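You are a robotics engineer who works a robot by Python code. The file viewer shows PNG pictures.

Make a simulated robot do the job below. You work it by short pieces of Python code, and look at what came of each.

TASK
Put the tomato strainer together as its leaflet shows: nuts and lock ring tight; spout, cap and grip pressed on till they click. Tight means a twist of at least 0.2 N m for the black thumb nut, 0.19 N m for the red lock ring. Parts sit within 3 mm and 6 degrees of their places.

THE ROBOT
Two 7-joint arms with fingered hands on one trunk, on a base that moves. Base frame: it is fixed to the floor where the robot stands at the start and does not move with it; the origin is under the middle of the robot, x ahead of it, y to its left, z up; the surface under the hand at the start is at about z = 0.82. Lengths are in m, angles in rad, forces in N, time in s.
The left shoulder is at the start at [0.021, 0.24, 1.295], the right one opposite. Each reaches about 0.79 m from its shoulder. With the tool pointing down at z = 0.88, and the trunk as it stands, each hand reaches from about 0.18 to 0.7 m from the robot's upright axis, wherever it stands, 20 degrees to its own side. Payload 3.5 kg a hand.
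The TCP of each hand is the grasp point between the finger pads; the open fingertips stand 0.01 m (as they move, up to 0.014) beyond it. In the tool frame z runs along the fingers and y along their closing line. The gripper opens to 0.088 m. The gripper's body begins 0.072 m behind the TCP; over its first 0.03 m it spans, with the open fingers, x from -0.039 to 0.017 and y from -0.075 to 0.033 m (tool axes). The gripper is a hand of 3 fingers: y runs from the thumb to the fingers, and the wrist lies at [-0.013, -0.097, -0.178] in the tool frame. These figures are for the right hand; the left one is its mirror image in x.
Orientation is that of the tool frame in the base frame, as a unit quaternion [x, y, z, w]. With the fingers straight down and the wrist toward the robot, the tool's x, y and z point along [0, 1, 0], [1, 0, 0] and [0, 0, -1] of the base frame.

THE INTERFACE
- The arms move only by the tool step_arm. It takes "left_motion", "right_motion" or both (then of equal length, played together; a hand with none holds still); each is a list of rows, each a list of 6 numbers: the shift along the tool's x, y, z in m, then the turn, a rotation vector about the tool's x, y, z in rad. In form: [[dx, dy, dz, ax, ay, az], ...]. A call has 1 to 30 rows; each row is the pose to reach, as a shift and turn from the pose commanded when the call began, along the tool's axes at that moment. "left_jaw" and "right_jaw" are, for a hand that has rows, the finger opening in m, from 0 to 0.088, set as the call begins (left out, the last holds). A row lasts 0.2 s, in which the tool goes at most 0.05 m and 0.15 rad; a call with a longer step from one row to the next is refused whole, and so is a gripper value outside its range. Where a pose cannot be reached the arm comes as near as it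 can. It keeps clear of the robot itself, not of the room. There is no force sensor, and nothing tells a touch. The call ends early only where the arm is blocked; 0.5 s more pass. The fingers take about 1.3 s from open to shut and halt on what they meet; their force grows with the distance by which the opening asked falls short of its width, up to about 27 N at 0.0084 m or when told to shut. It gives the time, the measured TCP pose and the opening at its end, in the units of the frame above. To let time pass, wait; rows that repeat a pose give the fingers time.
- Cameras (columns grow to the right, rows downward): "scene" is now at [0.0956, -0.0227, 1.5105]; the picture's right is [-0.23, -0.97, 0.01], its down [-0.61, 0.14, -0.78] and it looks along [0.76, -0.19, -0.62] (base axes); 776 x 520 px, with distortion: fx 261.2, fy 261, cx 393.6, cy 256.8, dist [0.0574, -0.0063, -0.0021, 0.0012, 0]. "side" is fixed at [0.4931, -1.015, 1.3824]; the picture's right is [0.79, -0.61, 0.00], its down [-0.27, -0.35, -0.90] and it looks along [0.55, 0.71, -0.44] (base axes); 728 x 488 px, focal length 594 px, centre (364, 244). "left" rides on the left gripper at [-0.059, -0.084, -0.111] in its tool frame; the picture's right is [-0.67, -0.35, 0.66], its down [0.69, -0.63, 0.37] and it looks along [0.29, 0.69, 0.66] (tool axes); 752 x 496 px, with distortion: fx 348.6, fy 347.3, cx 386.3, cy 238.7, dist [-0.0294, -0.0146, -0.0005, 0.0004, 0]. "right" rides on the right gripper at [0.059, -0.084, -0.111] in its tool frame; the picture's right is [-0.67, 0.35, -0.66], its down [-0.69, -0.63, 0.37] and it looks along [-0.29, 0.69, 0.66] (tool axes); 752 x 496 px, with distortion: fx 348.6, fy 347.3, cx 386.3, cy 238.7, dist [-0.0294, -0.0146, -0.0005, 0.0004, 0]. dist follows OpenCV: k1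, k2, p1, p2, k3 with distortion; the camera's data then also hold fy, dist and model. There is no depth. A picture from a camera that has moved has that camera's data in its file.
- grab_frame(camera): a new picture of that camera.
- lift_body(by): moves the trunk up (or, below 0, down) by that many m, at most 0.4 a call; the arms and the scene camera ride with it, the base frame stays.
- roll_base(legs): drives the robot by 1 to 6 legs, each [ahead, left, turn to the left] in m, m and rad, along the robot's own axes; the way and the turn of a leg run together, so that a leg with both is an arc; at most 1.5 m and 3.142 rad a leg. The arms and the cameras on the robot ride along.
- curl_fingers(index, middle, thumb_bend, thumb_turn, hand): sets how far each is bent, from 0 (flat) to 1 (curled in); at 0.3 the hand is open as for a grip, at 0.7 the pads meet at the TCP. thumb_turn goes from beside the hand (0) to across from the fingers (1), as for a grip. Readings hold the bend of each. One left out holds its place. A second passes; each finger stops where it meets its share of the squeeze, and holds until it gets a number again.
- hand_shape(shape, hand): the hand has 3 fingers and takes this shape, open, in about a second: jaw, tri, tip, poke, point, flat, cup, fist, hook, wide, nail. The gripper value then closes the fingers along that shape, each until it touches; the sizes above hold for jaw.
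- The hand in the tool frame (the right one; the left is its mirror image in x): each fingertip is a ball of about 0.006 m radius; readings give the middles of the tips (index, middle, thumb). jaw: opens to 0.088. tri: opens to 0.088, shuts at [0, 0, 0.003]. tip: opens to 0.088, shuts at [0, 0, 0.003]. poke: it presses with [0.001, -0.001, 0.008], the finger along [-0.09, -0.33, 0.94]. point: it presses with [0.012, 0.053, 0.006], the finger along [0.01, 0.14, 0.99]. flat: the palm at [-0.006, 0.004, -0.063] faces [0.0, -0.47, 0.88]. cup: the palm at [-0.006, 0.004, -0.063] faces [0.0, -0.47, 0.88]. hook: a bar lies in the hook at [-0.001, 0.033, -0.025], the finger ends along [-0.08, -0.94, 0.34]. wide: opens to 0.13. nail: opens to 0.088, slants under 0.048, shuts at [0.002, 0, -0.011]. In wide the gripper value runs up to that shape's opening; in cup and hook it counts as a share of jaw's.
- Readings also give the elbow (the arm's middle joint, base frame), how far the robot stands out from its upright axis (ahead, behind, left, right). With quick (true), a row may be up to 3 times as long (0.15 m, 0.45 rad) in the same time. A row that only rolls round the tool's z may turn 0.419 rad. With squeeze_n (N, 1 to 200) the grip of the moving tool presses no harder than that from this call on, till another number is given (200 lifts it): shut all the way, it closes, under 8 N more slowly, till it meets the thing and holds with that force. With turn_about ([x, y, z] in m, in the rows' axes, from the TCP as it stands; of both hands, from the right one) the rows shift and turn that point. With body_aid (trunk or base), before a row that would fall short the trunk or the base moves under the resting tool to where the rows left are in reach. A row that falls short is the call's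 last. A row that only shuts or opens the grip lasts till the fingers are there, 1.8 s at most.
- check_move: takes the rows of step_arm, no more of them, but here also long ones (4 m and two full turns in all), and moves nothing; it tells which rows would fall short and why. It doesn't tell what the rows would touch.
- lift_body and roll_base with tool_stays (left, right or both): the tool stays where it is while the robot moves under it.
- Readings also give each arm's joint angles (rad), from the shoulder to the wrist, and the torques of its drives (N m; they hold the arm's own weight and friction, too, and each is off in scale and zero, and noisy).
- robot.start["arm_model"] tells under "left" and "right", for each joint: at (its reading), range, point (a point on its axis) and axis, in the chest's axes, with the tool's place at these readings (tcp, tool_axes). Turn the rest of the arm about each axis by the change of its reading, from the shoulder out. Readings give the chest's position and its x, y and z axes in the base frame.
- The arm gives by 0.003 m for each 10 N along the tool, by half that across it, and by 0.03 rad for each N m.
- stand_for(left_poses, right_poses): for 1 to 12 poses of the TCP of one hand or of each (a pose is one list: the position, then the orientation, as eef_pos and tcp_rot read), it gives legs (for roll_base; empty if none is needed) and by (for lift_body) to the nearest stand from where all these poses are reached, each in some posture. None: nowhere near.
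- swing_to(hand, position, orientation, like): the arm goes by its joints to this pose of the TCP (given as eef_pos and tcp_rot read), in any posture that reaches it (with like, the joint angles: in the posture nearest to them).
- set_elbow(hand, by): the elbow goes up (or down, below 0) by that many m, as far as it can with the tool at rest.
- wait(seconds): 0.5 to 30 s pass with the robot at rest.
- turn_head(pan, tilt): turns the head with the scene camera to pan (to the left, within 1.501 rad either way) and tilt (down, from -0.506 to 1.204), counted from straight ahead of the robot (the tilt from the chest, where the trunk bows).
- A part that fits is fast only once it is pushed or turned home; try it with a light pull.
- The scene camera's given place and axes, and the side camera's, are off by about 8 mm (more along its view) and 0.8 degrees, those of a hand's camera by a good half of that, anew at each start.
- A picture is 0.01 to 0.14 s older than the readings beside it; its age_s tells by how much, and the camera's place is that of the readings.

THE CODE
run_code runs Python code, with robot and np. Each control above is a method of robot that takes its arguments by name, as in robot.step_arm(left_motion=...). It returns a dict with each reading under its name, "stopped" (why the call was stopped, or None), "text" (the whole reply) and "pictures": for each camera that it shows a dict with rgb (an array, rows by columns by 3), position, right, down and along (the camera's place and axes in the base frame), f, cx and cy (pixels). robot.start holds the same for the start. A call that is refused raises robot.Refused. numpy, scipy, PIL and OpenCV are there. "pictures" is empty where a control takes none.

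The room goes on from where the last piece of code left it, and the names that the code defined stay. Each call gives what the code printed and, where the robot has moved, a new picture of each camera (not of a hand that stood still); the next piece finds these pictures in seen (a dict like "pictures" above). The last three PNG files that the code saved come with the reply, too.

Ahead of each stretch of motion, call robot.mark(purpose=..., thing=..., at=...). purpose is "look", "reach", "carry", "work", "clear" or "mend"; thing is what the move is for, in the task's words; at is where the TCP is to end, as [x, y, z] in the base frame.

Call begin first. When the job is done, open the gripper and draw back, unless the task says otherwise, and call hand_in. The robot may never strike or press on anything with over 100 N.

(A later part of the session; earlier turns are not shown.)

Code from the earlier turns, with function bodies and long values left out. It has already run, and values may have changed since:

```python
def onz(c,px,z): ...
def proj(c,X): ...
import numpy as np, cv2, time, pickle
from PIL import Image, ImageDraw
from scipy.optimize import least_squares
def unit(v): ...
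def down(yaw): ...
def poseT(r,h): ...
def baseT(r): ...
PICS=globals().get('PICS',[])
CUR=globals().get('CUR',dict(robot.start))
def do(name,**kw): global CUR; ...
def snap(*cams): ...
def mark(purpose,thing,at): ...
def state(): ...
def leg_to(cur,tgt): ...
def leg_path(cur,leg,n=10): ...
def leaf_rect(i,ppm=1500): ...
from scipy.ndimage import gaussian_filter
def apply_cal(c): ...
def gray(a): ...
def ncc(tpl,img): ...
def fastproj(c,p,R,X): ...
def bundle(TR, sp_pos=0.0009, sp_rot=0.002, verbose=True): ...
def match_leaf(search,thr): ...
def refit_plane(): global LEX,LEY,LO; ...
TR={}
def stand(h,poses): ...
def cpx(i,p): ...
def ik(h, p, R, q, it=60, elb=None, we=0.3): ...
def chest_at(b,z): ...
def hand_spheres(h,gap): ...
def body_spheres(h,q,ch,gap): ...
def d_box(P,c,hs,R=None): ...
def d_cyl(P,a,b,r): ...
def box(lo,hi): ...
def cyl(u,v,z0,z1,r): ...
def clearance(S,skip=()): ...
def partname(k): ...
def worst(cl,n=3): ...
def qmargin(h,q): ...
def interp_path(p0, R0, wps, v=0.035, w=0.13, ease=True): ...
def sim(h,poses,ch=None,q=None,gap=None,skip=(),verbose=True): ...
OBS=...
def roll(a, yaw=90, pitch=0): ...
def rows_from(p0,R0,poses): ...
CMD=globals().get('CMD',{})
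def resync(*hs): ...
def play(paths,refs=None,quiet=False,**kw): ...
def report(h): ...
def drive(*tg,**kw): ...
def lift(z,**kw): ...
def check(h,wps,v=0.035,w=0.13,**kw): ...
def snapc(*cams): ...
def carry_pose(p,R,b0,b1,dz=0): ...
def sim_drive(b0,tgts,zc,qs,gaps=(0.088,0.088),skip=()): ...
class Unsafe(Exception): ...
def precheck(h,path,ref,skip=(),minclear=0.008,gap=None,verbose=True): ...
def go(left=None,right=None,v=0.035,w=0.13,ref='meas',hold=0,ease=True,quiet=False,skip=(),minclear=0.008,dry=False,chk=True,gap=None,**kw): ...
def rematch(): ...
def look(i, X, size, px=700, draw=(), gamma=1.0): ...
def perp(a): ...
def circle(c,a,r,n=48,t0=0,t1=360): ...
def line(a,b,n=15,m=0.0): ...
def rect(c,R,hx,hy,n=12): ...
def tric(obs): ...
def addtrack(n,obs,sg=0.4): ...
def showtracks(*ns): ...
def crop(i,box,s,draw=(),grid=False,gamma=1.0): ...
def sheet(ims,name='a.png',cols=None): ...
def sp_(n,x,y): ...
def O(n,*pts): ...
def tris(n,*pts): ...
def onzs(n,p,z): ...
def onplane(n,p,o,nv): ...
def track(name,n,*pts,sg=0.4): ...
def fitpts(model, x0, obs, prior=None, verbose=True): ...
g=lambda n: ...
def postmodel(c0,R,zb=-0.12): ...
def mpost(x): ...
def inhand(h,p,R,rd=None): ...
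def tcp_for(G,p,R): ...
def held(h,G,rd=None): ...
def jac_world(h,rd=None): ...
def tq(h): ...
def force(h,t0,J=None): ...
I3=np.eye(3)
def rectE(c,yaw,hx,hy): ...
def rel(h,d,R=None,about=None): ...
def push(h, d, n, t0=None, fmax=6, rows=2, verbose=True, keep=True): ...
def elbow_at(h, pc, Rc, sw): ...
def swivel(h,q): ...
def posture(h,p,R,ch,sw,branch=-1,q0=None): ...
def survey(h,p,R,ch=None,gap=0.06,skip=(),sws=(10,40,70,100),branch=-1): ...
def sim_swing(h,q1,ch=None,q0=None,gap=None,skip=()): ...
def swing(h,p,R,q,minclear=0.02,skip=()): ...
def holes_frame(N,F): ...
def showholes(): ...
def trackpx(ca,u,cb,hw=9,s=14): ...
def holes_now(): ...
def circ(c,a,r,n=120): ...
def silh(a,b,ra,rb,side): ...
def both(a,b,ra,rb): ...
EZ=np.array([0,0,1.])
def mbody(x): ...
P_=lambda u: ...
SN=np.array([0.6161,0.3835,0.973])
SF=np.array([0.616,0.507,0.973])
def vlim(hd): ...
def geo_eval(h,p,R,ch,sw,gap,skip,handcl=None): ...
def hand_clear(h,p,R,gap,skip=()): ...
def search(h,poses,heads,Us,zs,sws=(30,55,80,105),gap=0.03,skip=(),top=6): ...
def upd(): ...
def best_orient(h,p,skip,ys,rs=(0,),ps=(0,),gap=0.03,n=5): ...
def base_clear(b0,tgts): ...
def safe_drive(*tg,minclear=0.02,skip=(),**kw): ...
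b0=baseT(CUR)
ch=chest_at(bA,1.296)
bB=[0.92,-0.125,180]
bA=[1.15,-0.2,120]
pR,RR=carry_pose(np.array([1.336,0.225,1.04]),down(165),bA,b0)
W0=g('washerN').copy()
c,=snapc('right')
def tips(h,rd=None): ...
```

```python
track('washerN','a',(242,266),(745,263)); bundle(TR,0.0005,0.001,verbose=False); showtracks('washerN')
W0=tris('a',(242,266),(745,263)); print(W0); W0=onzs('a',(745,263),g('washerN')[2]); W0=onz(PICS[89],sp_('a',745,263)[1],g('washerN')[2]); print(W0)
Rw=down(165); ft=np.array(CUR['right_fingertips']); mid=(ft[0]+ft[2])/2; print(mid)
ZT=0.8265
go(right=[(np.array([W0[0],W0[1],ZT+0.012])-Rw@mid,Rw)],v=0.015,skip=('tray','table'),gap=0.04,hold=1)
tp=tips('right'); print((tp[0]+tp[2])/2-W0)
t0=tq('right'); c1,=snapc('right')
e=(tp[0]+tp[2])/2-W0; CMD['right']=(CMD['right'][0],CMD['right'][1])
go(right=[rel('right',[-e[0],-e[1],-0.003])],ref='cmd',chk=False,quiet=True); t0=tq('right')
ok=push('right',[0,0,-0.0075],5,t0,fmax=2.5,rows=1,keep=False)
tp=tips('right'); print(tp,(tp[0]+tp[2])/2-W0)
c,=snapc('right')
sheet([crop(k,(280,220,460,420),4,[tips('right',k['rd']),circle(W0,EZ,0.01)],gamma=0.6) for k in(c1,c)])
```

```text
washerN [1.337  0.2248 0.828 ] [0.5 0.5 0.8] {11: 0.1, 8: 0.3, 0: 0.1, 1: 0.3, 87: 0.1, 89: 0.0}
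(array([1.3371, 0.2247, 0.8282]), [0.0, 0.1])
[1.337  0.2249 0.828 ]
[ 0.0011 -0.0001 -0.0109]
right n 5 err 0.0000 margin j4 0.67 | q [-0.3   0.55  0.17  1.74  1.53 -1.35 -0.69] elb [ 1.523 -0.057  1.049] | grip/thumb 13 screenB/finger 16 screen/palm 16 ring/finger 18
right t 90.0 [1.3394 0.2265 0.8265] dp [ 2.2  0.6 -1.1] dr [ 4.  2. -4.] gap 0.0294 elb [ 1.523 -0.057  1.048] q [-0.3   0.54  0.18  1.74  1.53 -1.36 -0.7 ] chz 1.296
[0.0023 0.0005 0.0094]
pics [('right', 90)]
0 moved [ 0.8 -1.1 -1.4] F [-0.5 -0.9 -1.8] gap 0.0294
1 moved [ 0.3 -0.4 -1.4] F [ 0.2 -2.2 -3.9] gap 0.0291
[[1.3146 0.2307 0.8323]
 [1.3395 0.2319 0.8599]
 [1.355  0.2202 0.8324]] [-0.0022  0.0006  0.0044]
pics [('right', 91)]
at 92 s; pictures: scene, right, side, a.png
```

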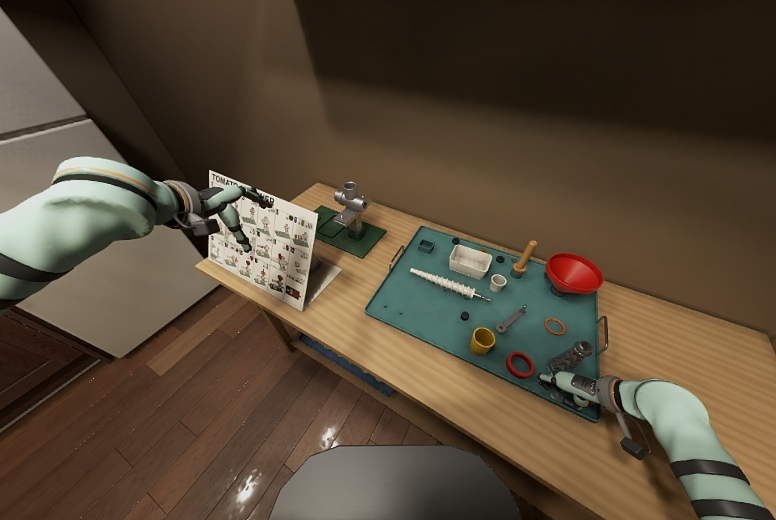

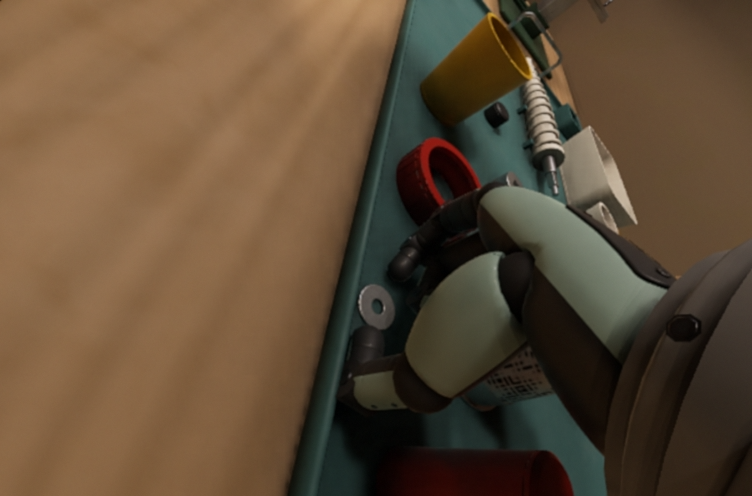

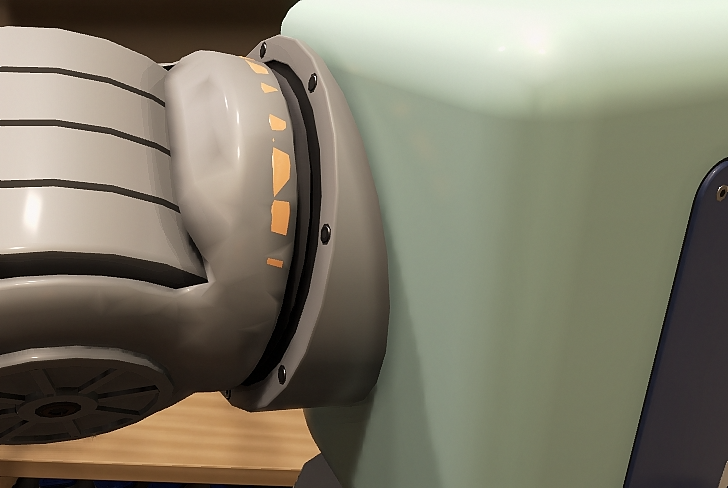

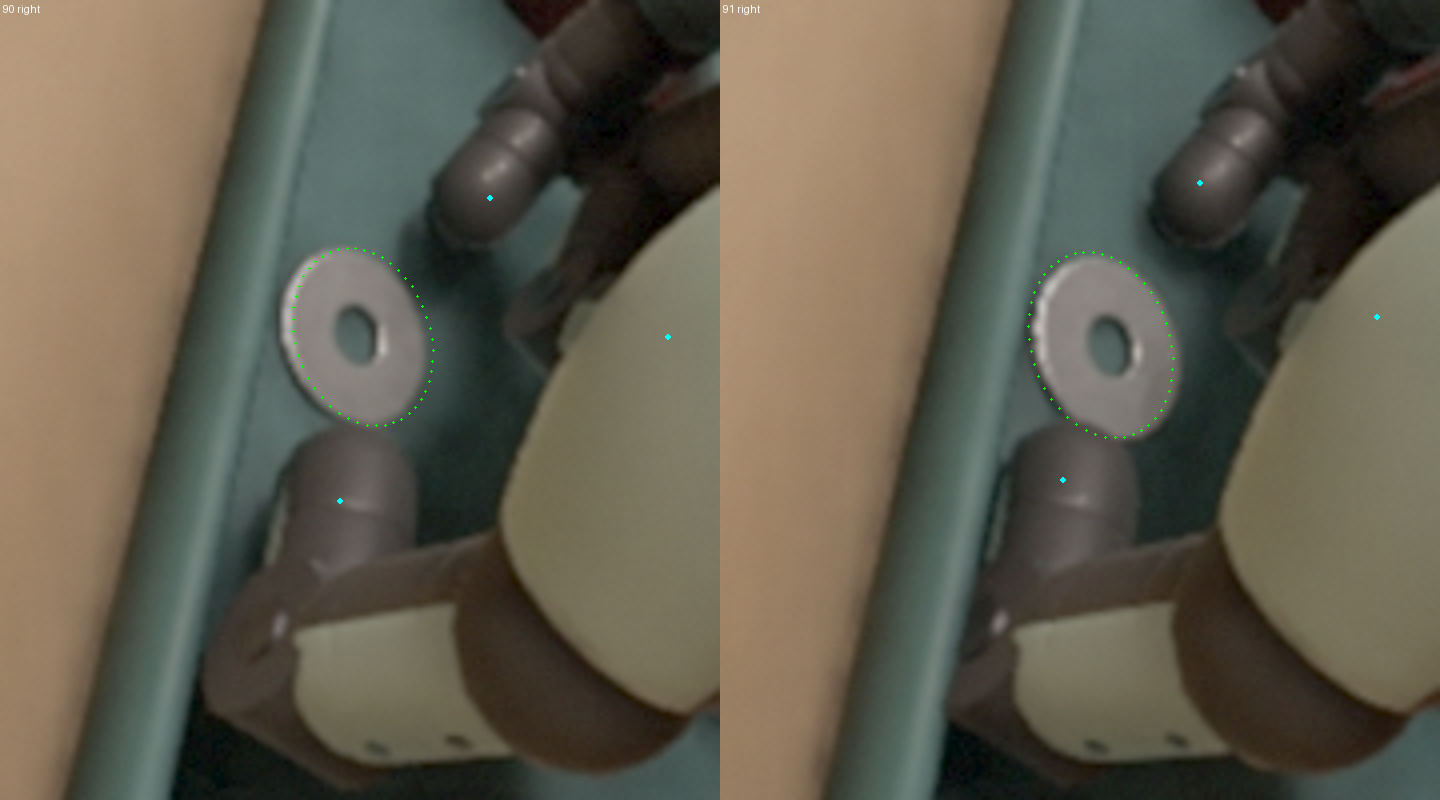

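```python
go(right=[CMD['right']],ref='cmd',chk=False,right_jaw=0.0,squeeze_n=5); print(CUR['right_fingertips'])
c1,=snapc('right')
mark('carry','washer',[0.616,0.3835,0.955])
go(right=[rel('right',[0,0,0.032])],ref='cmd',chk=False,v=0.008,ease=False); print(CUR['right_fingertips'])
c,=snapc('right')
sheet([crop(k,(280,220,460,420),4,[tips('right',k['rd'])],gamma=0.6) for k in(c1,c)])
```

```text
right t 92.3 [1.3341 0.2268 0.8213] dp [-0.9  1.4 -0.3] dr [ 1.  2. -2.] gap 0.02 elb [ 1.521 -0.058  1.044] q [-0.3   0.53  0.18  1.73  1.52 -1.35 -0.71] chz 1.298
[[0.0021, 0.0139, -0.0115], [-0.0067, -0.0028, -0.0391], [0.0018, -0.016, -0.0127]]
pics [('right', 92)]
right t 93.6 [1.3329 0.2264 0.8517] dp [-2.   1.  -1.9] dr [ 0.  0. -2.] gap 0.0134 elb [ 1.532 -0.058  1.056] q [-0.32  0.57  0.19  1.83  1.54 -1.4  -0.6 ] chz 1.297
[[0.0031, 0.0113, -0.0106], [-0.007, -0.0023, -0.0458], [0.0016, -0.0149, -0.0117]]
pics [('right', 93)]
at 94 s; pictures: scene, right, side, a.png
```

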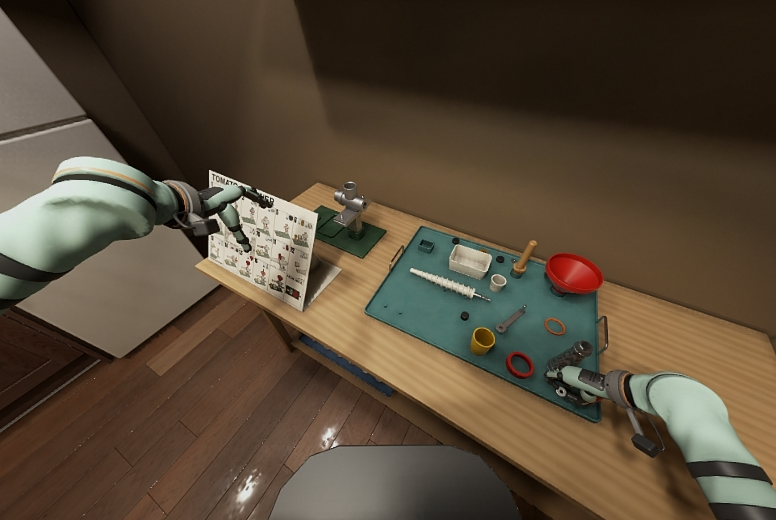

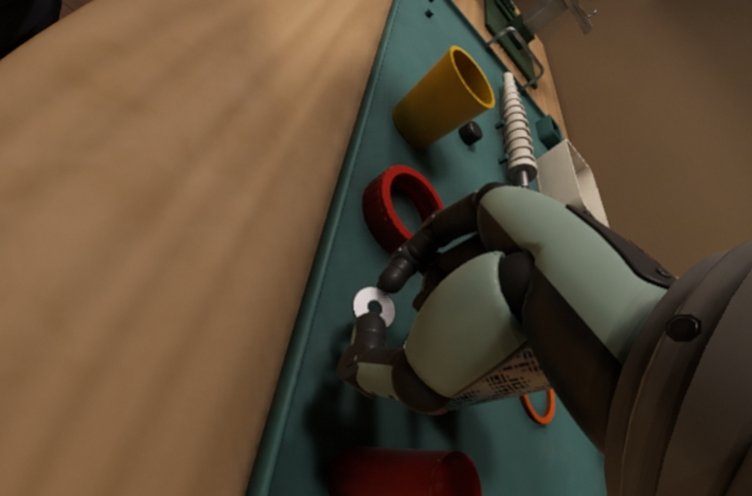

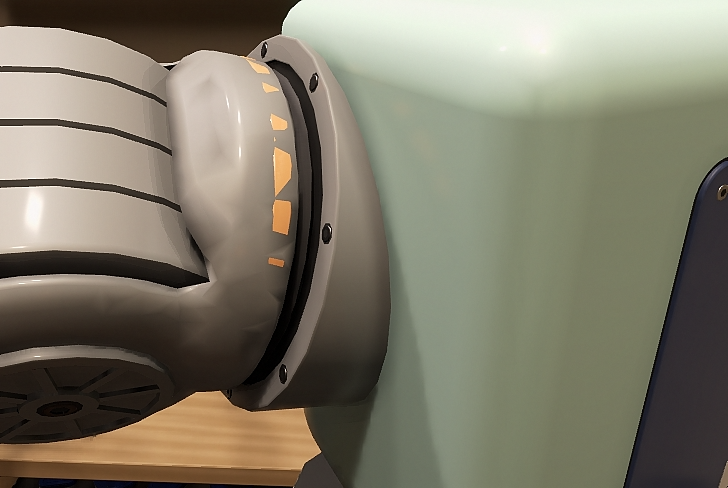

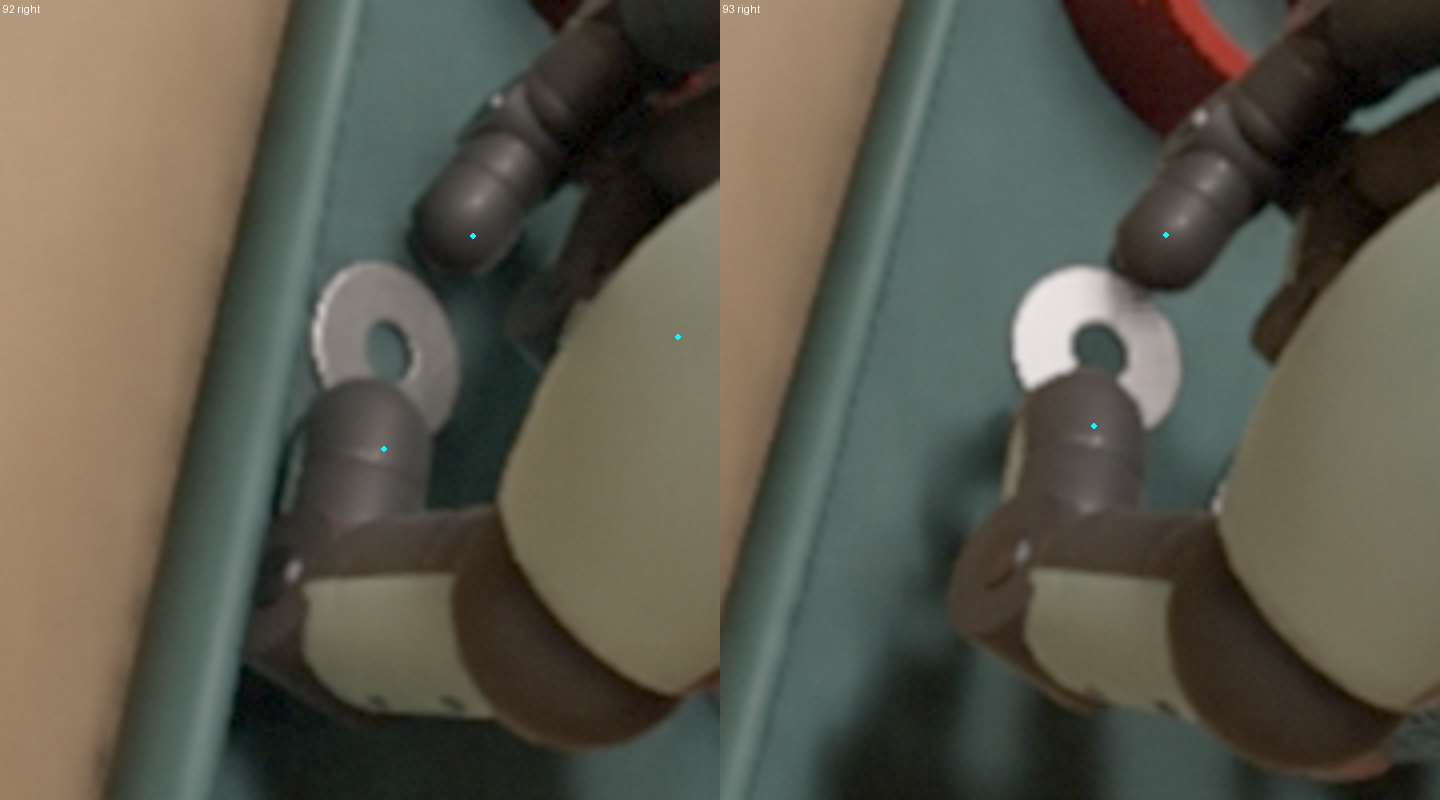

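```python
def nrm(a,b,R0=I3): return R0@unit([a,b,1])
o=[('o',k) for k in O('a',(311,335),(330,280),(372,262),(425,290),(459,365),(445,420))]+[('i',k) for k in O('a',(365,345),(388,320),(418,355))]
x=fitpts(lambda x:dict(o=circ([x[0],x[1],0.8282],EZ,x[2]),i=circ([x[0],x[1],0.8282],EZ,x[3])),[1.337,0.225,0.01,0.0035],o)
o=[('o',k) for k in O('a',(1012,340),(1030,285),(1085,265),(1110,268),(1165,310),(1182,370),(1165,415),(1020,380))]+[('i',k) for k in O('a',(1071,345),(1095,322),(1127,355))]
for a0 in((0,-0.4),(0.8,-0.8),(0.9,0)):
    x=fitpts(lambda x:dict(o=circ(x[:3],nrm(x[3],x[4]),0.01),i=circ(x[:3],nrm(x[3],x[4]),0.0035)),[1.334,0.226,0.858,*a0],o); t,T=poseT(CUR,'right'); print(T.T@(x[:3]-t),T.T@nrm(x[3],x[4]))
go(right=[rel('right',[0,0,0.03])],ref='cmd',chk=False,v=0.01,ease=False); print(CUR['right_fingertips'])
c,=snapc('right')
sheet([crop(k,(320,250,430,360),7,[tips('right',k['rd'])],gamma=0.6) for k in(PICS[93],c)])
```

```text
fit [1.336  0.2234 0.0102 0.0037] sd [0.17 0.11 0.11 0.19] res [ 0.5  0.3 -0.2 -0.5  0.2 -0.4 -0.7 -0.   0.9]
fit [ 1.336   0.2234  0.8581  0.0112 -0.2891] sd [ 0.93  1.05  1.49 43.87 43.58] res [-0.1  0.6 -0.2  0.1  0.2  0.1 -0.2  0.  -0.5 -0.5 -0.3]
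[ 0.0021 -0.0038 -0.0064] [ 0.2653 -0.0829 -0.9606]
fit [ 1.3359  0.2236  0.8573  2.464  -1.9066] sd [  0.81   0.97   1.33 330.1  234.24] res [-0.   0.5 -0.2  0.  -0.2 -0.3 -0.1  0.4 -1.2  0.1  0.3]
[ 0.0019 -0.0037 -0.0056] [ 0.366  -0.879  -0.3056]
fit [ 1.336   0.2234  0.8581  0.0112 -0.2891] sd [ 0.93  1.05  1.49 43.87 43.58] res [-0.1  0.6 -0.2  0.1  0.2  0.1 -0.2  0.  -0.5 -0.5 -0.3]
[ 0.0021 -0.0038 -0.0064] [ 0.2653 -0.0829 -0.9606]
right t 94.6 [1.3344 0.2254 0.8823] dp [-0.6 -0.  -1.3] dr [ 2. -1. -7.] gap 0.0133 elb [ 1.546 -0.053  1.065] q [-0.34  0.63  0.21  1.92  1.58 -1.43 -0.5 ] chz 1.297
[[0.0029, 0.0118, -0.0101], [-0.0073, -0.0024, -0.0478], [0.0016, -0.0149, -0.0117]]
pics [('right', 94)]
at 95 s; pictures: scene, right, side, a.png
```

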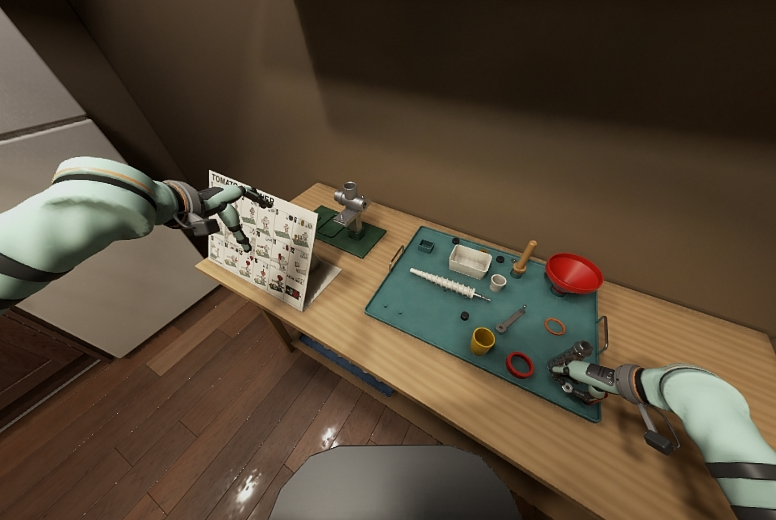

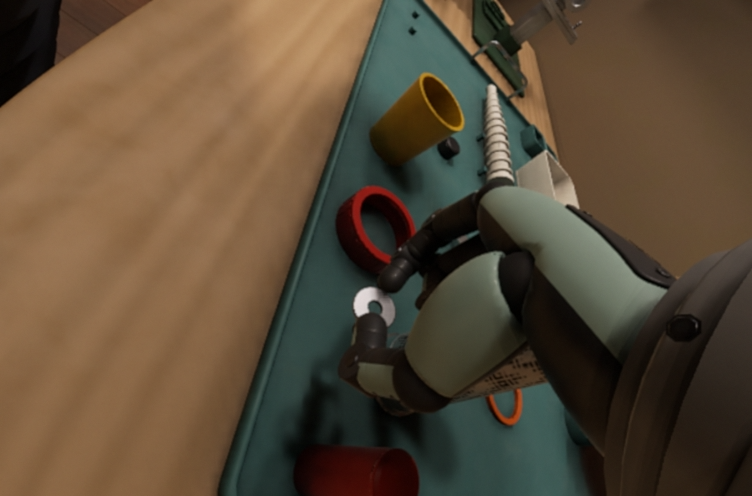

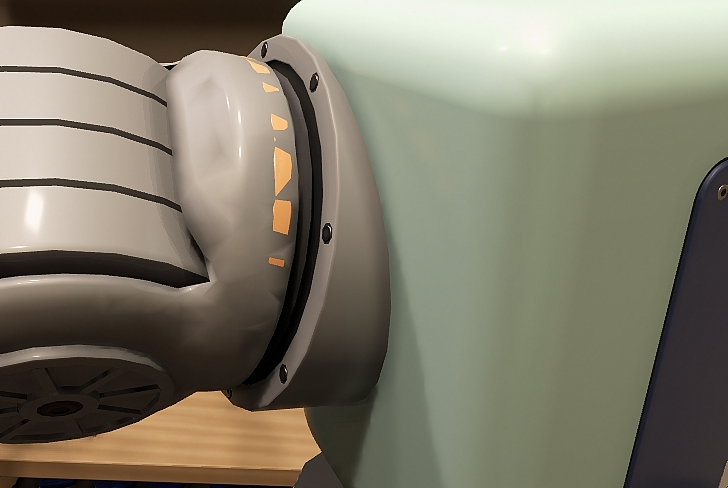

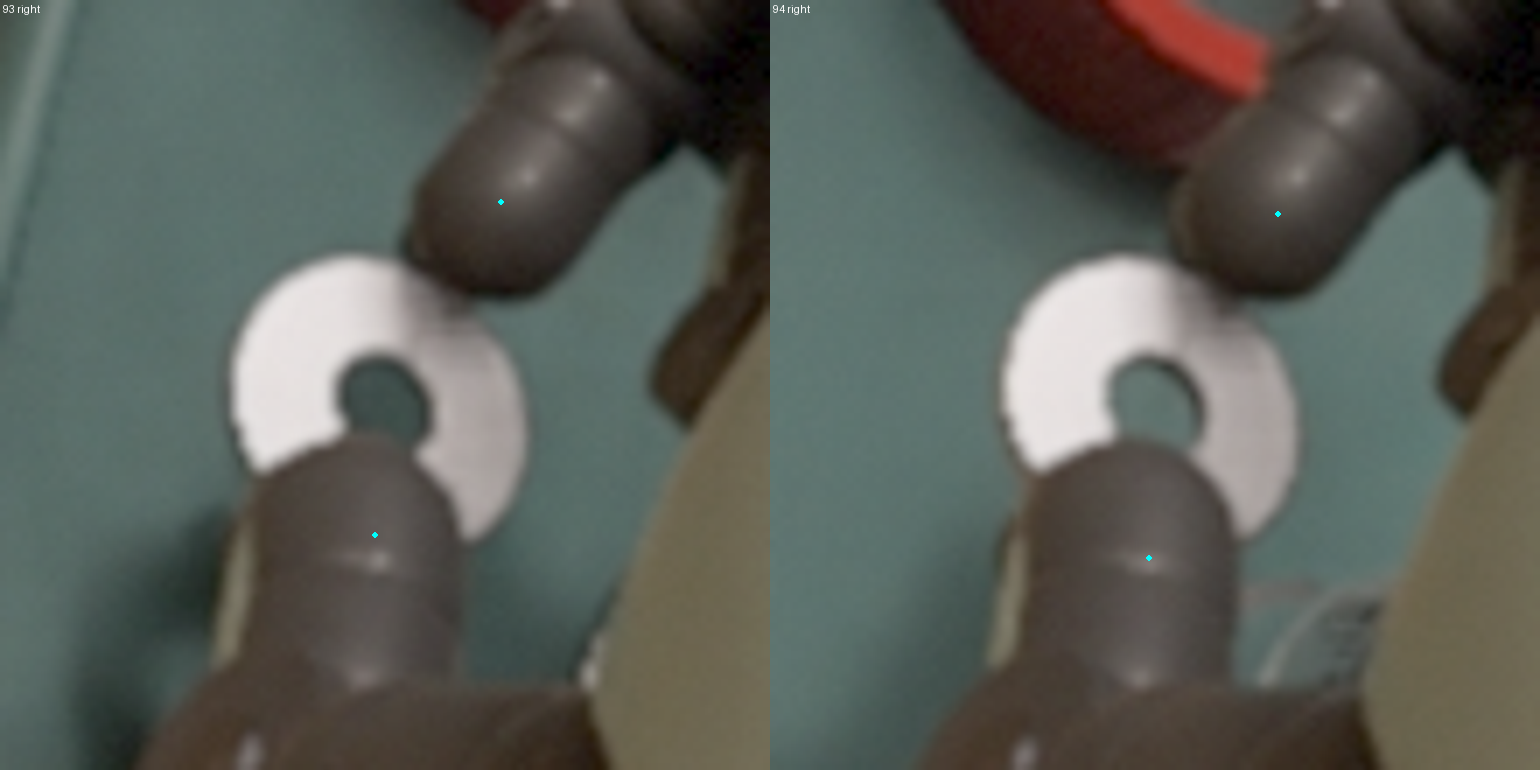

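```python
lib13=r'''
from scipy.ndimage import map_coordinates
from scipy.spatial import ConvexHull
def lin(c):
    if 'lin' not in c: c['lin']=gaussian_filter((c['rgb']/255.).astype(np.float32)**2.0,(0.5,0.5,0))
    return c['lin']
def find_edges(c,P,N,rng=3.0):
    s=np.arange(-rng,rng+0.01,0.25); Q=P[:,None,:]+s[None,:,None]*N[:,None,:]; L=lin(c)
    I=np.stack([map_coordinates(L[...,k],[Q[...,1],Q[...,0]],order=3,mode='nearest',prefilter=False) for k in range(3)],-1)
    Gm=np.linalg.norm(np.gradient(I,axis=1),axis=2)*4; Gw=Gm*np.exp(-0.5*(s/(rng*1.2))**2); k=np.clip(Gw.argmax(1),1,len(s)-2); i=np.arange(len(P))
    a,b,d=Gm[i,k-1],Gm[i,k],Gm[i,k+1]; off=np.clip(0.5*(a-d)/(a-2*b+d-1e-12),-1,1)
    ok=(k>1)&(k<len(s)-2)
    return s[k]+off*0.25,np.where(ok,b/(np.linalg.norm(I[i,k],axis=1)+0.02),0)
def resample(p,n,closed=True):
    if closed: p=np.r_[p,p[:1]]
    L=np.r_[0,np.cumsum(np.linalg.norm(np.diff(p,axis=0),axis=1))]; s=np.linspace(0,L[-1],n,endpoint=not closed)
    q=np.c_[np.interp(s,L,p[:,0]),np.interp(s,L,p[:,1])]
    t=(np.roll(q,-1,0)-np.roll(q,1,0)) if closed else np.gradient(q,axis=0)
    t/=np.linalg.norm(t,axis=1)[:,None]+1e-12; return q,np.c_[t[:,1],-t[:,0]]
def hull2(c,X): p=proj(c,X); return p[ConvexHull(p).vertices]
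def sdist(poly,U,closed=True):
    if closed: poly=np.r_[poly,poly[:1]]
    a=poly[:-1];d=poly[1:]-a; w=U[:,None,:]-a[None]; t=np.clip((w*d).sum(2)/((d*d).sum(1)+1e-12),0,1); e=w-t[...,None]*d
    D=np.linalg.norm(e,axis=2); k=D.argmin(1); i=np.arange(len(U))
    return D[i,k]*np.sign(d[k,0]*e[i,k,1]-d[k,1]*e[i,k,0])
def edgefit(curves,x0,prior=None,rngs=(4,2.5,1.5),minc=0.05,verbose=True,step=1.5):
    # curves: list of (pic, f(x,c)->2D closed polygon, keep(points)->bool mask or None)
    x=np.array(x0,float); used=None
    for rng in rngs:
        used=[]
        for i,f,keep in curves:
            c=PICS[i]; poly=f(x,c); n=max(12,int(np.linalg.norm(np.diff(np.r_[poly,poly[:1]],axis=0),axis=1).sum()/step)); P,N=resample(poly,n)
            m=(P[:,0]>3)&(P[:,1]>3)&(P[:,0]<c['rgb'].shape[1]-4)&(P[:,1]<c['rgb'].shape[0]-4)
            if keep is not None: m&=keep(P)
            P,N=P[m],N[m]
            if len(P)==0: used.append(np.zeros((0,2))); continue
            d,w=find_edges(c,P,N,rng); used.append((P+d[:,None]*N)[w>minc])
        def res(x):
            r=np.concatenate([sdist(f(x,PICS[i]),U) for (i,f,_),U in zip(curves,used) if len(U)])/0.3
            r=np.sign(r)*np.sqrt(2*1.5**2*np.log1p((r/1.5)**2/2))
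            return r if prior is None else np.r_[r,(x-np.array(x0))/np.array(prior)]
        s=least_squares(res,x,x_scale='jac',max_nfev=25); x=s.x
    sd=np.sqrt(np.diag(np.linalg.pinv(s.jac.T@s.jac)))*1.5
    if verbose: print('edgefit',x,'sd',np.round(sd*1e3,2),'n',[len(U) for U in used],'med',[round(float(np.median(np.abs(sdist(f(x,PICS[i]),U)))),2) for (i,f,_),U in zip(curves,used) if len(U)])
    global EDG; EDG=(curves,used,x)
    return x
def show_edges(name='a.png',px=600,margin=12,gamma=0.6):
    curves,used,x=EDG; ims=[]
    for i in dict.fromkeys(cv[0] for cv in curves):
        c=PICS[i]; polys=[f(x,c) for j,f,_ in curves if j==i]; A=np.vstack(polys); lo=A.min(0)-margin; hi=A.max(0)+margin; m=(lo+hi)/2; hw=int((hi-lo).max()/2)
        box=(int(m[0])-hw,int(m[1])-hw,int(m[0])+hw,int(m[1])+hw); s=px/(2*hw); im=crop(i,box,s,gamma=gamma); D=ImageDraw.Draw(im)
        for p in polys: q=(np.r_[p,p[:1]]-box[:2]+.5)*s-.5; D.line([tuple(a) for a in q],fill='cyan',width=1)
        for (j,_,_),U in zip(curves,used):
            if j==i:
                for a in (U-box[:2]+.5)*s-.5: D.ellipse([a[0]-1.2,a[1]-1.2,a[0]+1.2,a[1]+1.2],fill='red')
        ims.append(im)
    sheet(ims,name)
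def away(c,pts,rad):
    # mask out picture points near these 3D balls (fingertips)
    def k(P):
        m=np.ones(len(P),bool)
        for X in pts:
            d=(X-c['position'])@c['along']; m&=np.linalg.norm(P-proj(c,X),axis=1)>rad/d*c['f']
        return m
    return k
def disc(cen,n,r,h): return np.r_[circle(cen,n,r,40),circle(np.array(cen)-unit(n)*h,n,r,40)]
'''
open('lib13.py','w').write(lib13); exec(lib13)
cv_=[(i,lambda x,c:hull2(c,disc([x[0],x[1],x[2]],EZ,x[3],0.0018)),away(PICS[i],tips('right',PICS[i]['rd'])[[0,2]],0.009)) for i in(87,89,90)]
x=edgefit(cv_,[1.337,0.2248,0.828,0.01],prior=[1,1,0.0005,1]); show_edges('a.png',400); RW=x[3]
def washer_inhand(i,x0):
    c=PICS[i]; t,T=poseT(c['rd'],c['cam']); tp=tips(c['cam'],c['rd'])
    f=lambda x,c:hull2(c,disc(t+T@x[:3],T@unit([x[3],x[4],-1]),RW,0.0018))
    fi=lambda x,c:hull2(c,circle(t+T@(x[:3]-0.0006*unit([x[3],x[4],-1])),T@unit([x[3],x[4],-1]),x[5],30))
    k=away(c,tp[[0,2]],0.0085)
    return edgefit([(i,f,k),(i,fi,k)],x0,prior=[.003,.003,.003,1,1,.001])
xw=washer_inhand(94,[0.0016,-0.003,-0.0055,0.27,-0.08,0.0033]); show_edges('b.png',500)
```

```text
edgefit [1.3363 0.2246 0.8272 0.0094] sd [0.08 0.1  0.17 0.03] n [49, 73, 72] med [0.23, 0.51, 0.35]
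edgefit [ 0.0019 -0.0011 -0.0049  0.3032  0.0636  0.0036] sd [ 0.41  0.74  0.91 28.39 23.11  0.07] n [42, 18] med [0.11, 0.12]
at 95 s; pictures: a.png, b.png
```

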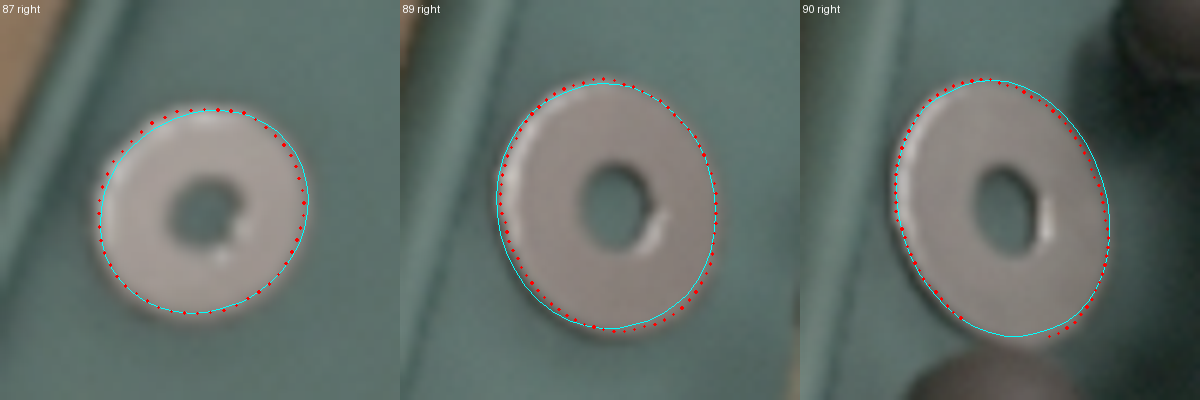

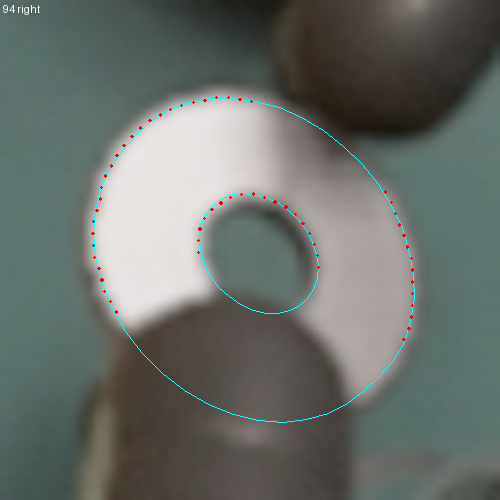

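```python
lib13=lib13.replace("**2.0,","**1.0,"); open('lib13.py','w').write(lib13); exec(lib13)
for c in PICS: c.pop('lin',None)
x=edgefit(cv_,[1.337,0.2248,0.828,0.01],prior=[1,1,0.0005,1]); RW=x[3]
for cvv in cv_: edgefit([cvv],[1.337,0.2248,0.828,0.01],prior=[1,1,0.00005,1])
xw=washer_inhand(94,[0.0016,-0.003,-0.0055,0.27,-0.08,0.0033]); show_edges('b.png',400)
bB=[0.92,-0.128,180]; b0=baseT(CUR)
GW=(xw[:3],None)
Rf=roll(-15,180); print('washer normal',Rf@unit([xw[3],xw[4],-1]))
pB=np.array([0.70,0.53,1.07])
pR,RR=carry_pose(pB,down(180),bB,b0); print(pR,RR[:,1])
q=check('right',[(poseT(CUR,'right')[0]+[0,-0.005,0.12],down(165)),(pR,RR)],gap=0.03)[0]
pL,RL=poseT(CUR,'left')
sim_drive(b0,[[1.08,-0.235,150],[0.93,-0.20,180],bB],1.297,(np.array(CUR['left_joint angles']),q),(0.088,0.03)); base_clear(b0,[[1.08,-0.235,150],[0.93,-0.20,180],bB])
sim('right',interp_path(pB,down(180),[([0.616,0.507,1.0],Rf),([0.616,0.507,0.955],Rf)]),chest_at(bB,1.297),q,gap=0.03,skip=('postP',));
```

```text
edgefit [1.3363 0.2247 0.8272 0.0095] sd [0.08 0.1  0.16 0.03] n [50, 73, 73] med [0.24, 0.48, 0.31]
edgefit [1.3365 0.2241 0.828  0.0096] sd [0.08 0.08 0.07 0.06] n [50] med [0.22]
edgefit [1.3365 0.2245 0.828  0.0094] sd [0.06 0.06 0.07 0.04] n [73] med [0.33]
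edgefit [1.3369 0.224  0.828  0.0094] sd [0.07 0.07 0.07 0.04] n [72] med [0.31]
edgefit [ 0.0021 -0.0015 -0.0055  0.2791  0.0515  0.0035] sd [ 0.44  0.78  0.97 27.82 21.53  0.08] n [43, 17] med [0.11, 0.14]
washer normal [-0.0495 -0.0103  0.9987]
[1.6124 0.3057 1.07  ] [-0.4963  0.8681  0.    ]
right n 13 err 0.0000 margin j4 0.33 | q [-0.58  1.    0.91  1.61  1.93 -1.54 -0.12] elb [ 1.632 -0.049  1.183] | screen/finger 25 screenB/finger 29 grip/thumb 36 ring/finger 56
drive left leaflet/finger 156 hNeck/finger 330 postP/finger 334 table/thumb 340
drive right hNeck/finger 51 hTube/finger 53 wallR/wrist 73 wall/wrist 75
base margin 0.006
right n 6 err 0.0000 margin j1 0.62 | q [-0.16  0.96  0.53  1.16  1.93 -1.47 -0.27] elb [0.921 0.367 1.136] | hCollar/finger 26 hTube/finger 28 hNeck/finger 32 postS/finger 34
at 95 s; pictures: b.png
```

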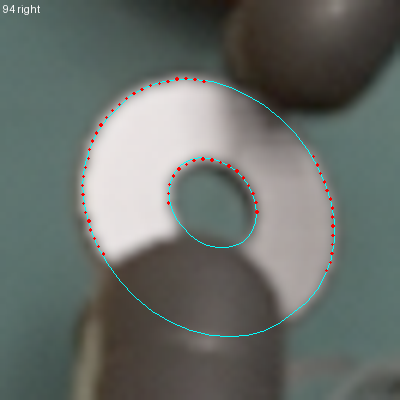

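```python
pB=np.array([0.715,0.41,1.07]); pR,RR=carry_pose(pB,down(180),bB,b0); print(pR)
mark('carry','washer',[0.616,0.507,0.953])
go(right=[(poseT(CUR,'right')[0]+[0,-0.005,0.125],down(165)),(pR,RR)],gap=0.03,v=0.03)
safe_drive([1.08,-0.235,150],[0.93,-0.19,180],bB)
do('turn_head',pan=-0.95,tilt=0.75)
def wpose(xw,center,R): return np.array(center)-R@xw[:3],R
Rf=roll(-13,180)
go(right=[(np.array([0.68,0.50,1.04]),roll(-8,180)),wpose(xw,SF+[0,0,0.016],Rf)],gap=0.03,v=0.025,hold=1)
c,c3=snapc('right','scene'); xw=washer_inhand(c['id'],xw)
sheet([crop(c,(270,220,450,400),4.5,[SF,circle(SF-[0,0,0.0174],EZ,0.004,12)],gamma=0.6),look(c3,SF,0.2,810,[np.array([SF,SN])],gamma=0.6)])
```

```text
[1.5157 0.2331 1.07  ]
right n 12 err 0.0000 margin j4 0.30 | q [-0.75  0.83  0.92  2.15  1.79 -1.48  0.2 ] elb [ 1.627 -0.117  1.171] | screen/finger 25 screenB/finger 28 grip/thumb 35 ring/finger 53
right t 98.1 [1.5166 0.2347 1.0697] dp [ 1.   1.6 -0.3] dr [2. 1. 4.] gap 0.0133 elb [ 1.629 -0.117  1.17 ] q [-0.74  0.82  0.92  2.14  1.8  -1.5   0.19] chz 1.296
drive left leaflet/finger 155 hNeck/finger 330 postP/finger 334
drive right hTube/finger 63 hNeck/finger 65 leaflet/finger 82
base margin 0.006
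base [  0.9151  -0.1224 179.8028]
right n 10 err 0.0000 margin j4 0.43 | q [-0.2   0.97  0.57  1.29  1.91 -1.5  -0.16] elb [0.932 0.377 1.141] | postP/finger 16 hNeck/finger 25 hCollar/finger 26 hTube/finger 27
right t 107.1 [0.6166 0.5081 0.9824] dp [ 2.1  0.3 -0.8] dr [ 2. -7.  1.] gap 0.0129 elb [0.934 0.378 1.142] q [-0.22  0.97  0.58  1.3   1.91 -1.5  -0.16] chz 1.298
pics [('right', 95), ('scene', 96)]
edgefit [ 0.0029 -0.0033 -0.0097  0.3454  0.146   0.0037] sd [ 0.29  0.49  0.6  22.77 29.58  0.11] n [39, 13] med [0.14, 0.42]
at 107 s; pictures: scene, right, left, side, a.png
```

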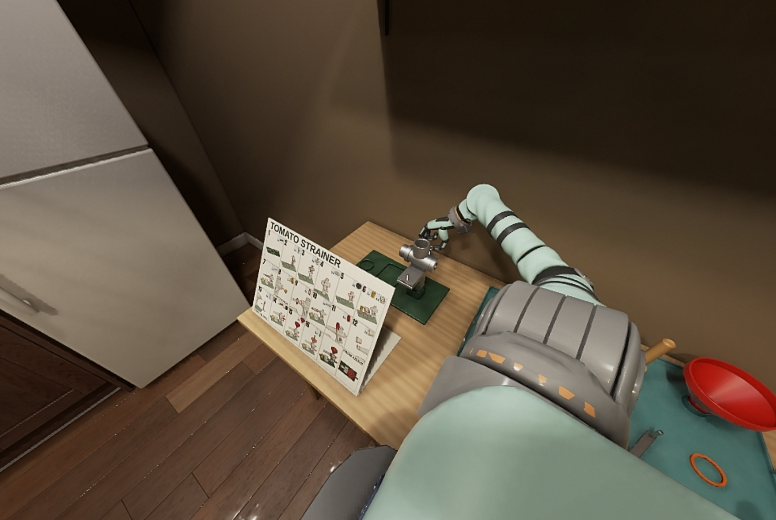

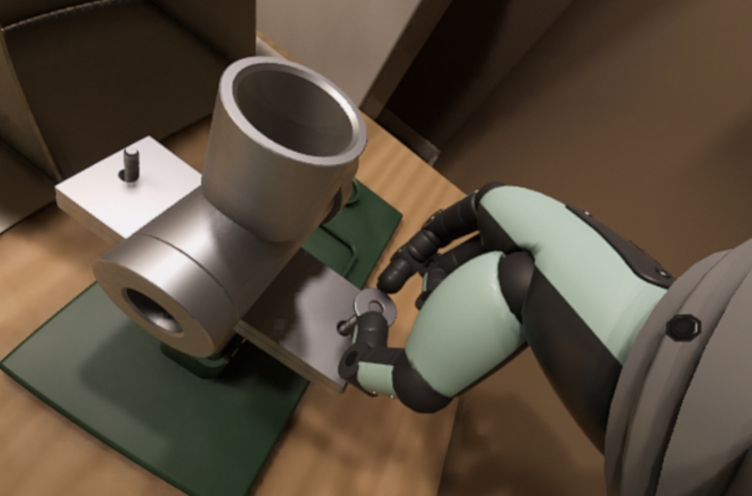

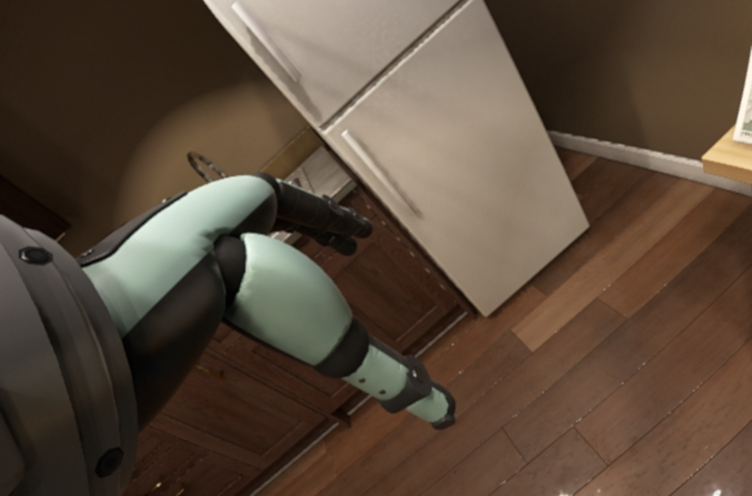

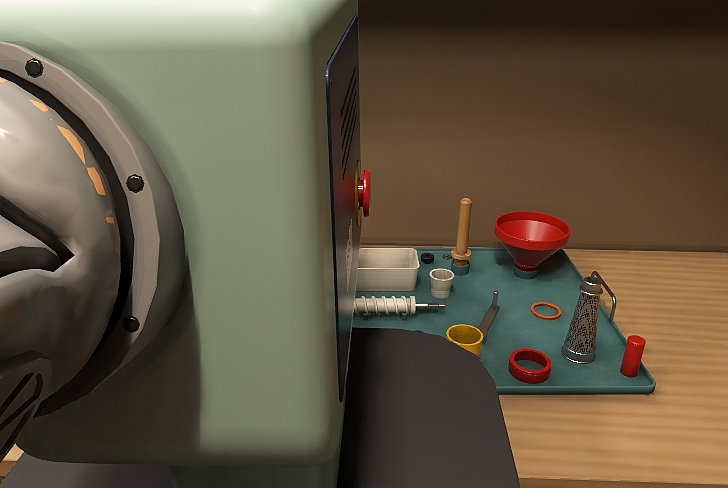

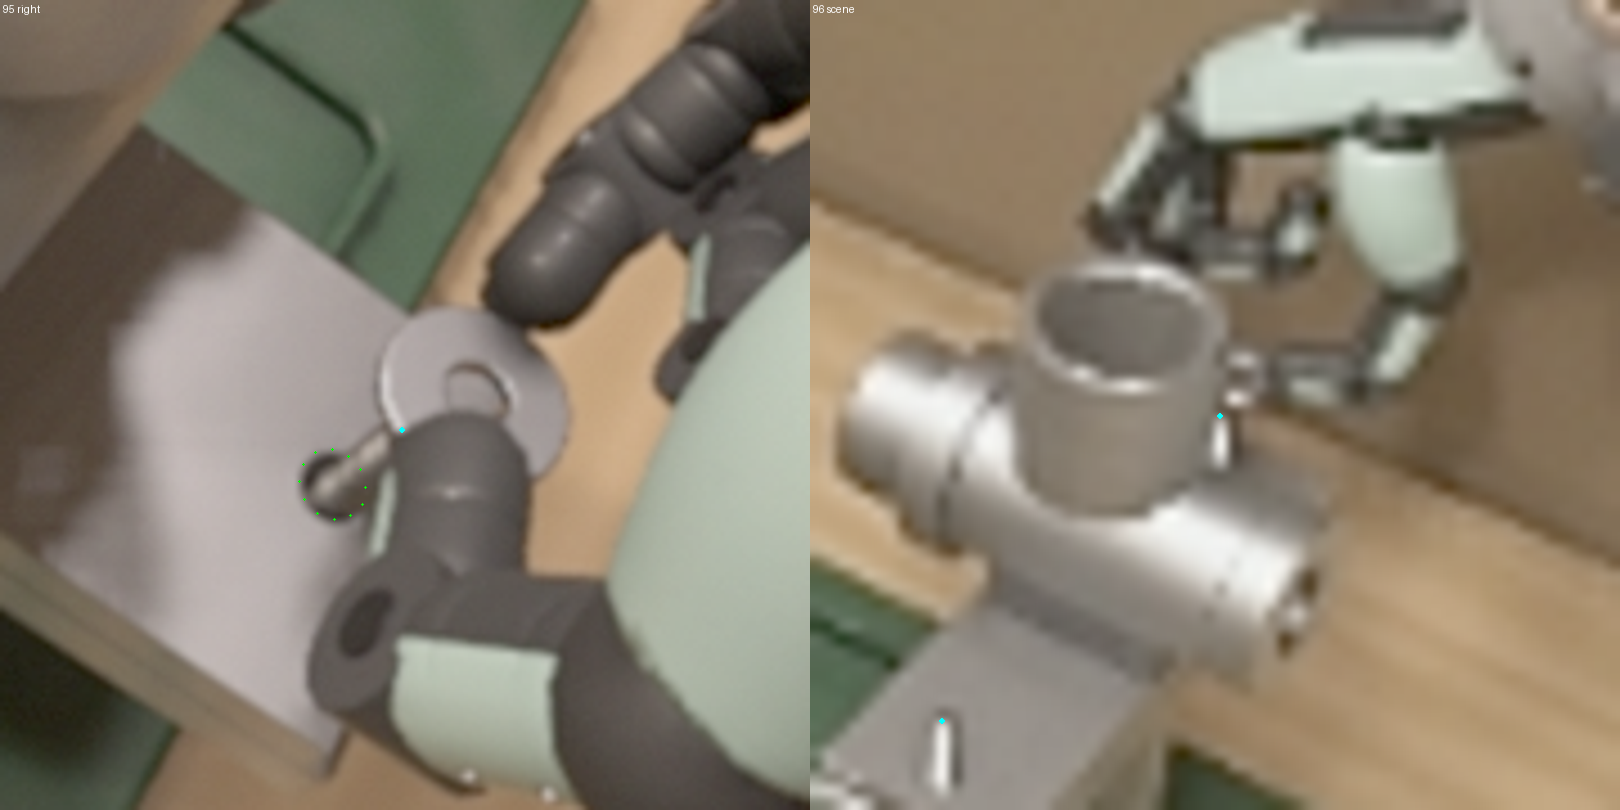

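```python
xw0=np.array([0.0021,-0.0015,-0.0053,0.2791,0.0515,0.0035])
def washer_inhand(i,x0,sd=0.0003):
    c=PICS[i]; t,T=poseT(c['rd'],c['cam']); tp=tips(c['cam'],c['rd']); r_=unit(T.T@(t+T@x0[:3]-c['position'])); a,b=perp(r_)
    cen=lambda x:x0[:3]+a*x[0]+b*x[1]+r_*x[2]
    f=lambda x,c:hull2(c,disc(t+T@cen(x),T@unit([x[3],x[4],-1]),RW,0.0018))
    k=away(c,tp[[0,2]],0.0085)
    x=edgefit([(i,f,k)],[0,0,0,x0[3],x0[4]],prior=[.003,.003,sd,.05,.05]); out=np.r_[cen(x),x[3:],x0[5]]; print(out); return out
xw=washer_inhand(95,xw0)
go(right=[wpose(xw,SF+[0,0,0.0055],Rf)],gap=0.03,v=0.006,hold=1,chk=False)
c,c3=snapc('right','scene'); xw=washer_inhand(c['id'],xw); t,T=poseT(CUR,'right'); Wc=t+T@xw[:3]; print(Wc-SF)
sheet([crop(c,(330,270,420,360),9,[circle(SF,EZ,0.0022,12),circle(SF-[0,0,0.0174],EZ,0.004,12),circle(Wc,T@unit([xw[3],xw[4],-1]),0.0035,16)],gamma=0.6),look(c3,SF,0.08,810,[np.array([SF,Wc])],gamma=0.6)])
```

```text
edgefit [-0.0002  0.0016 -0.0006  0.373   0.075 ] sd [ 0.12  0.07  0.42 23.55 32.63] n [39] med [0.29]
[ 0.0015 -0.001  -0.0068  0.373   0.075   0.0035]
right t 107.9 [0.6132 0.5071 0.9716] dp [-1.8  0.2  0.1] dr [-6. -1.  3.] gap 0.0129 elb [0.93  0.372 1.14 ] q [-0.19  0.96  0.56  1.27  1.9  -1.48 -0.19] chz 1.298
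pics [('right', 97), ('scene', 98)]
edgefit [ 0.0001 -0.001   0.      0.3993  0.1469] sd [ 0.11  0.05  0.42 19.99 25.12] n [37] med [0.13]
[ 0.002  -0.0015 -0.0061  0.3993  0.1469  0.0035]
[-0.0013 -0.0004  0.005 ]
at 108 s; pictures: scene, right, side, a.png
```

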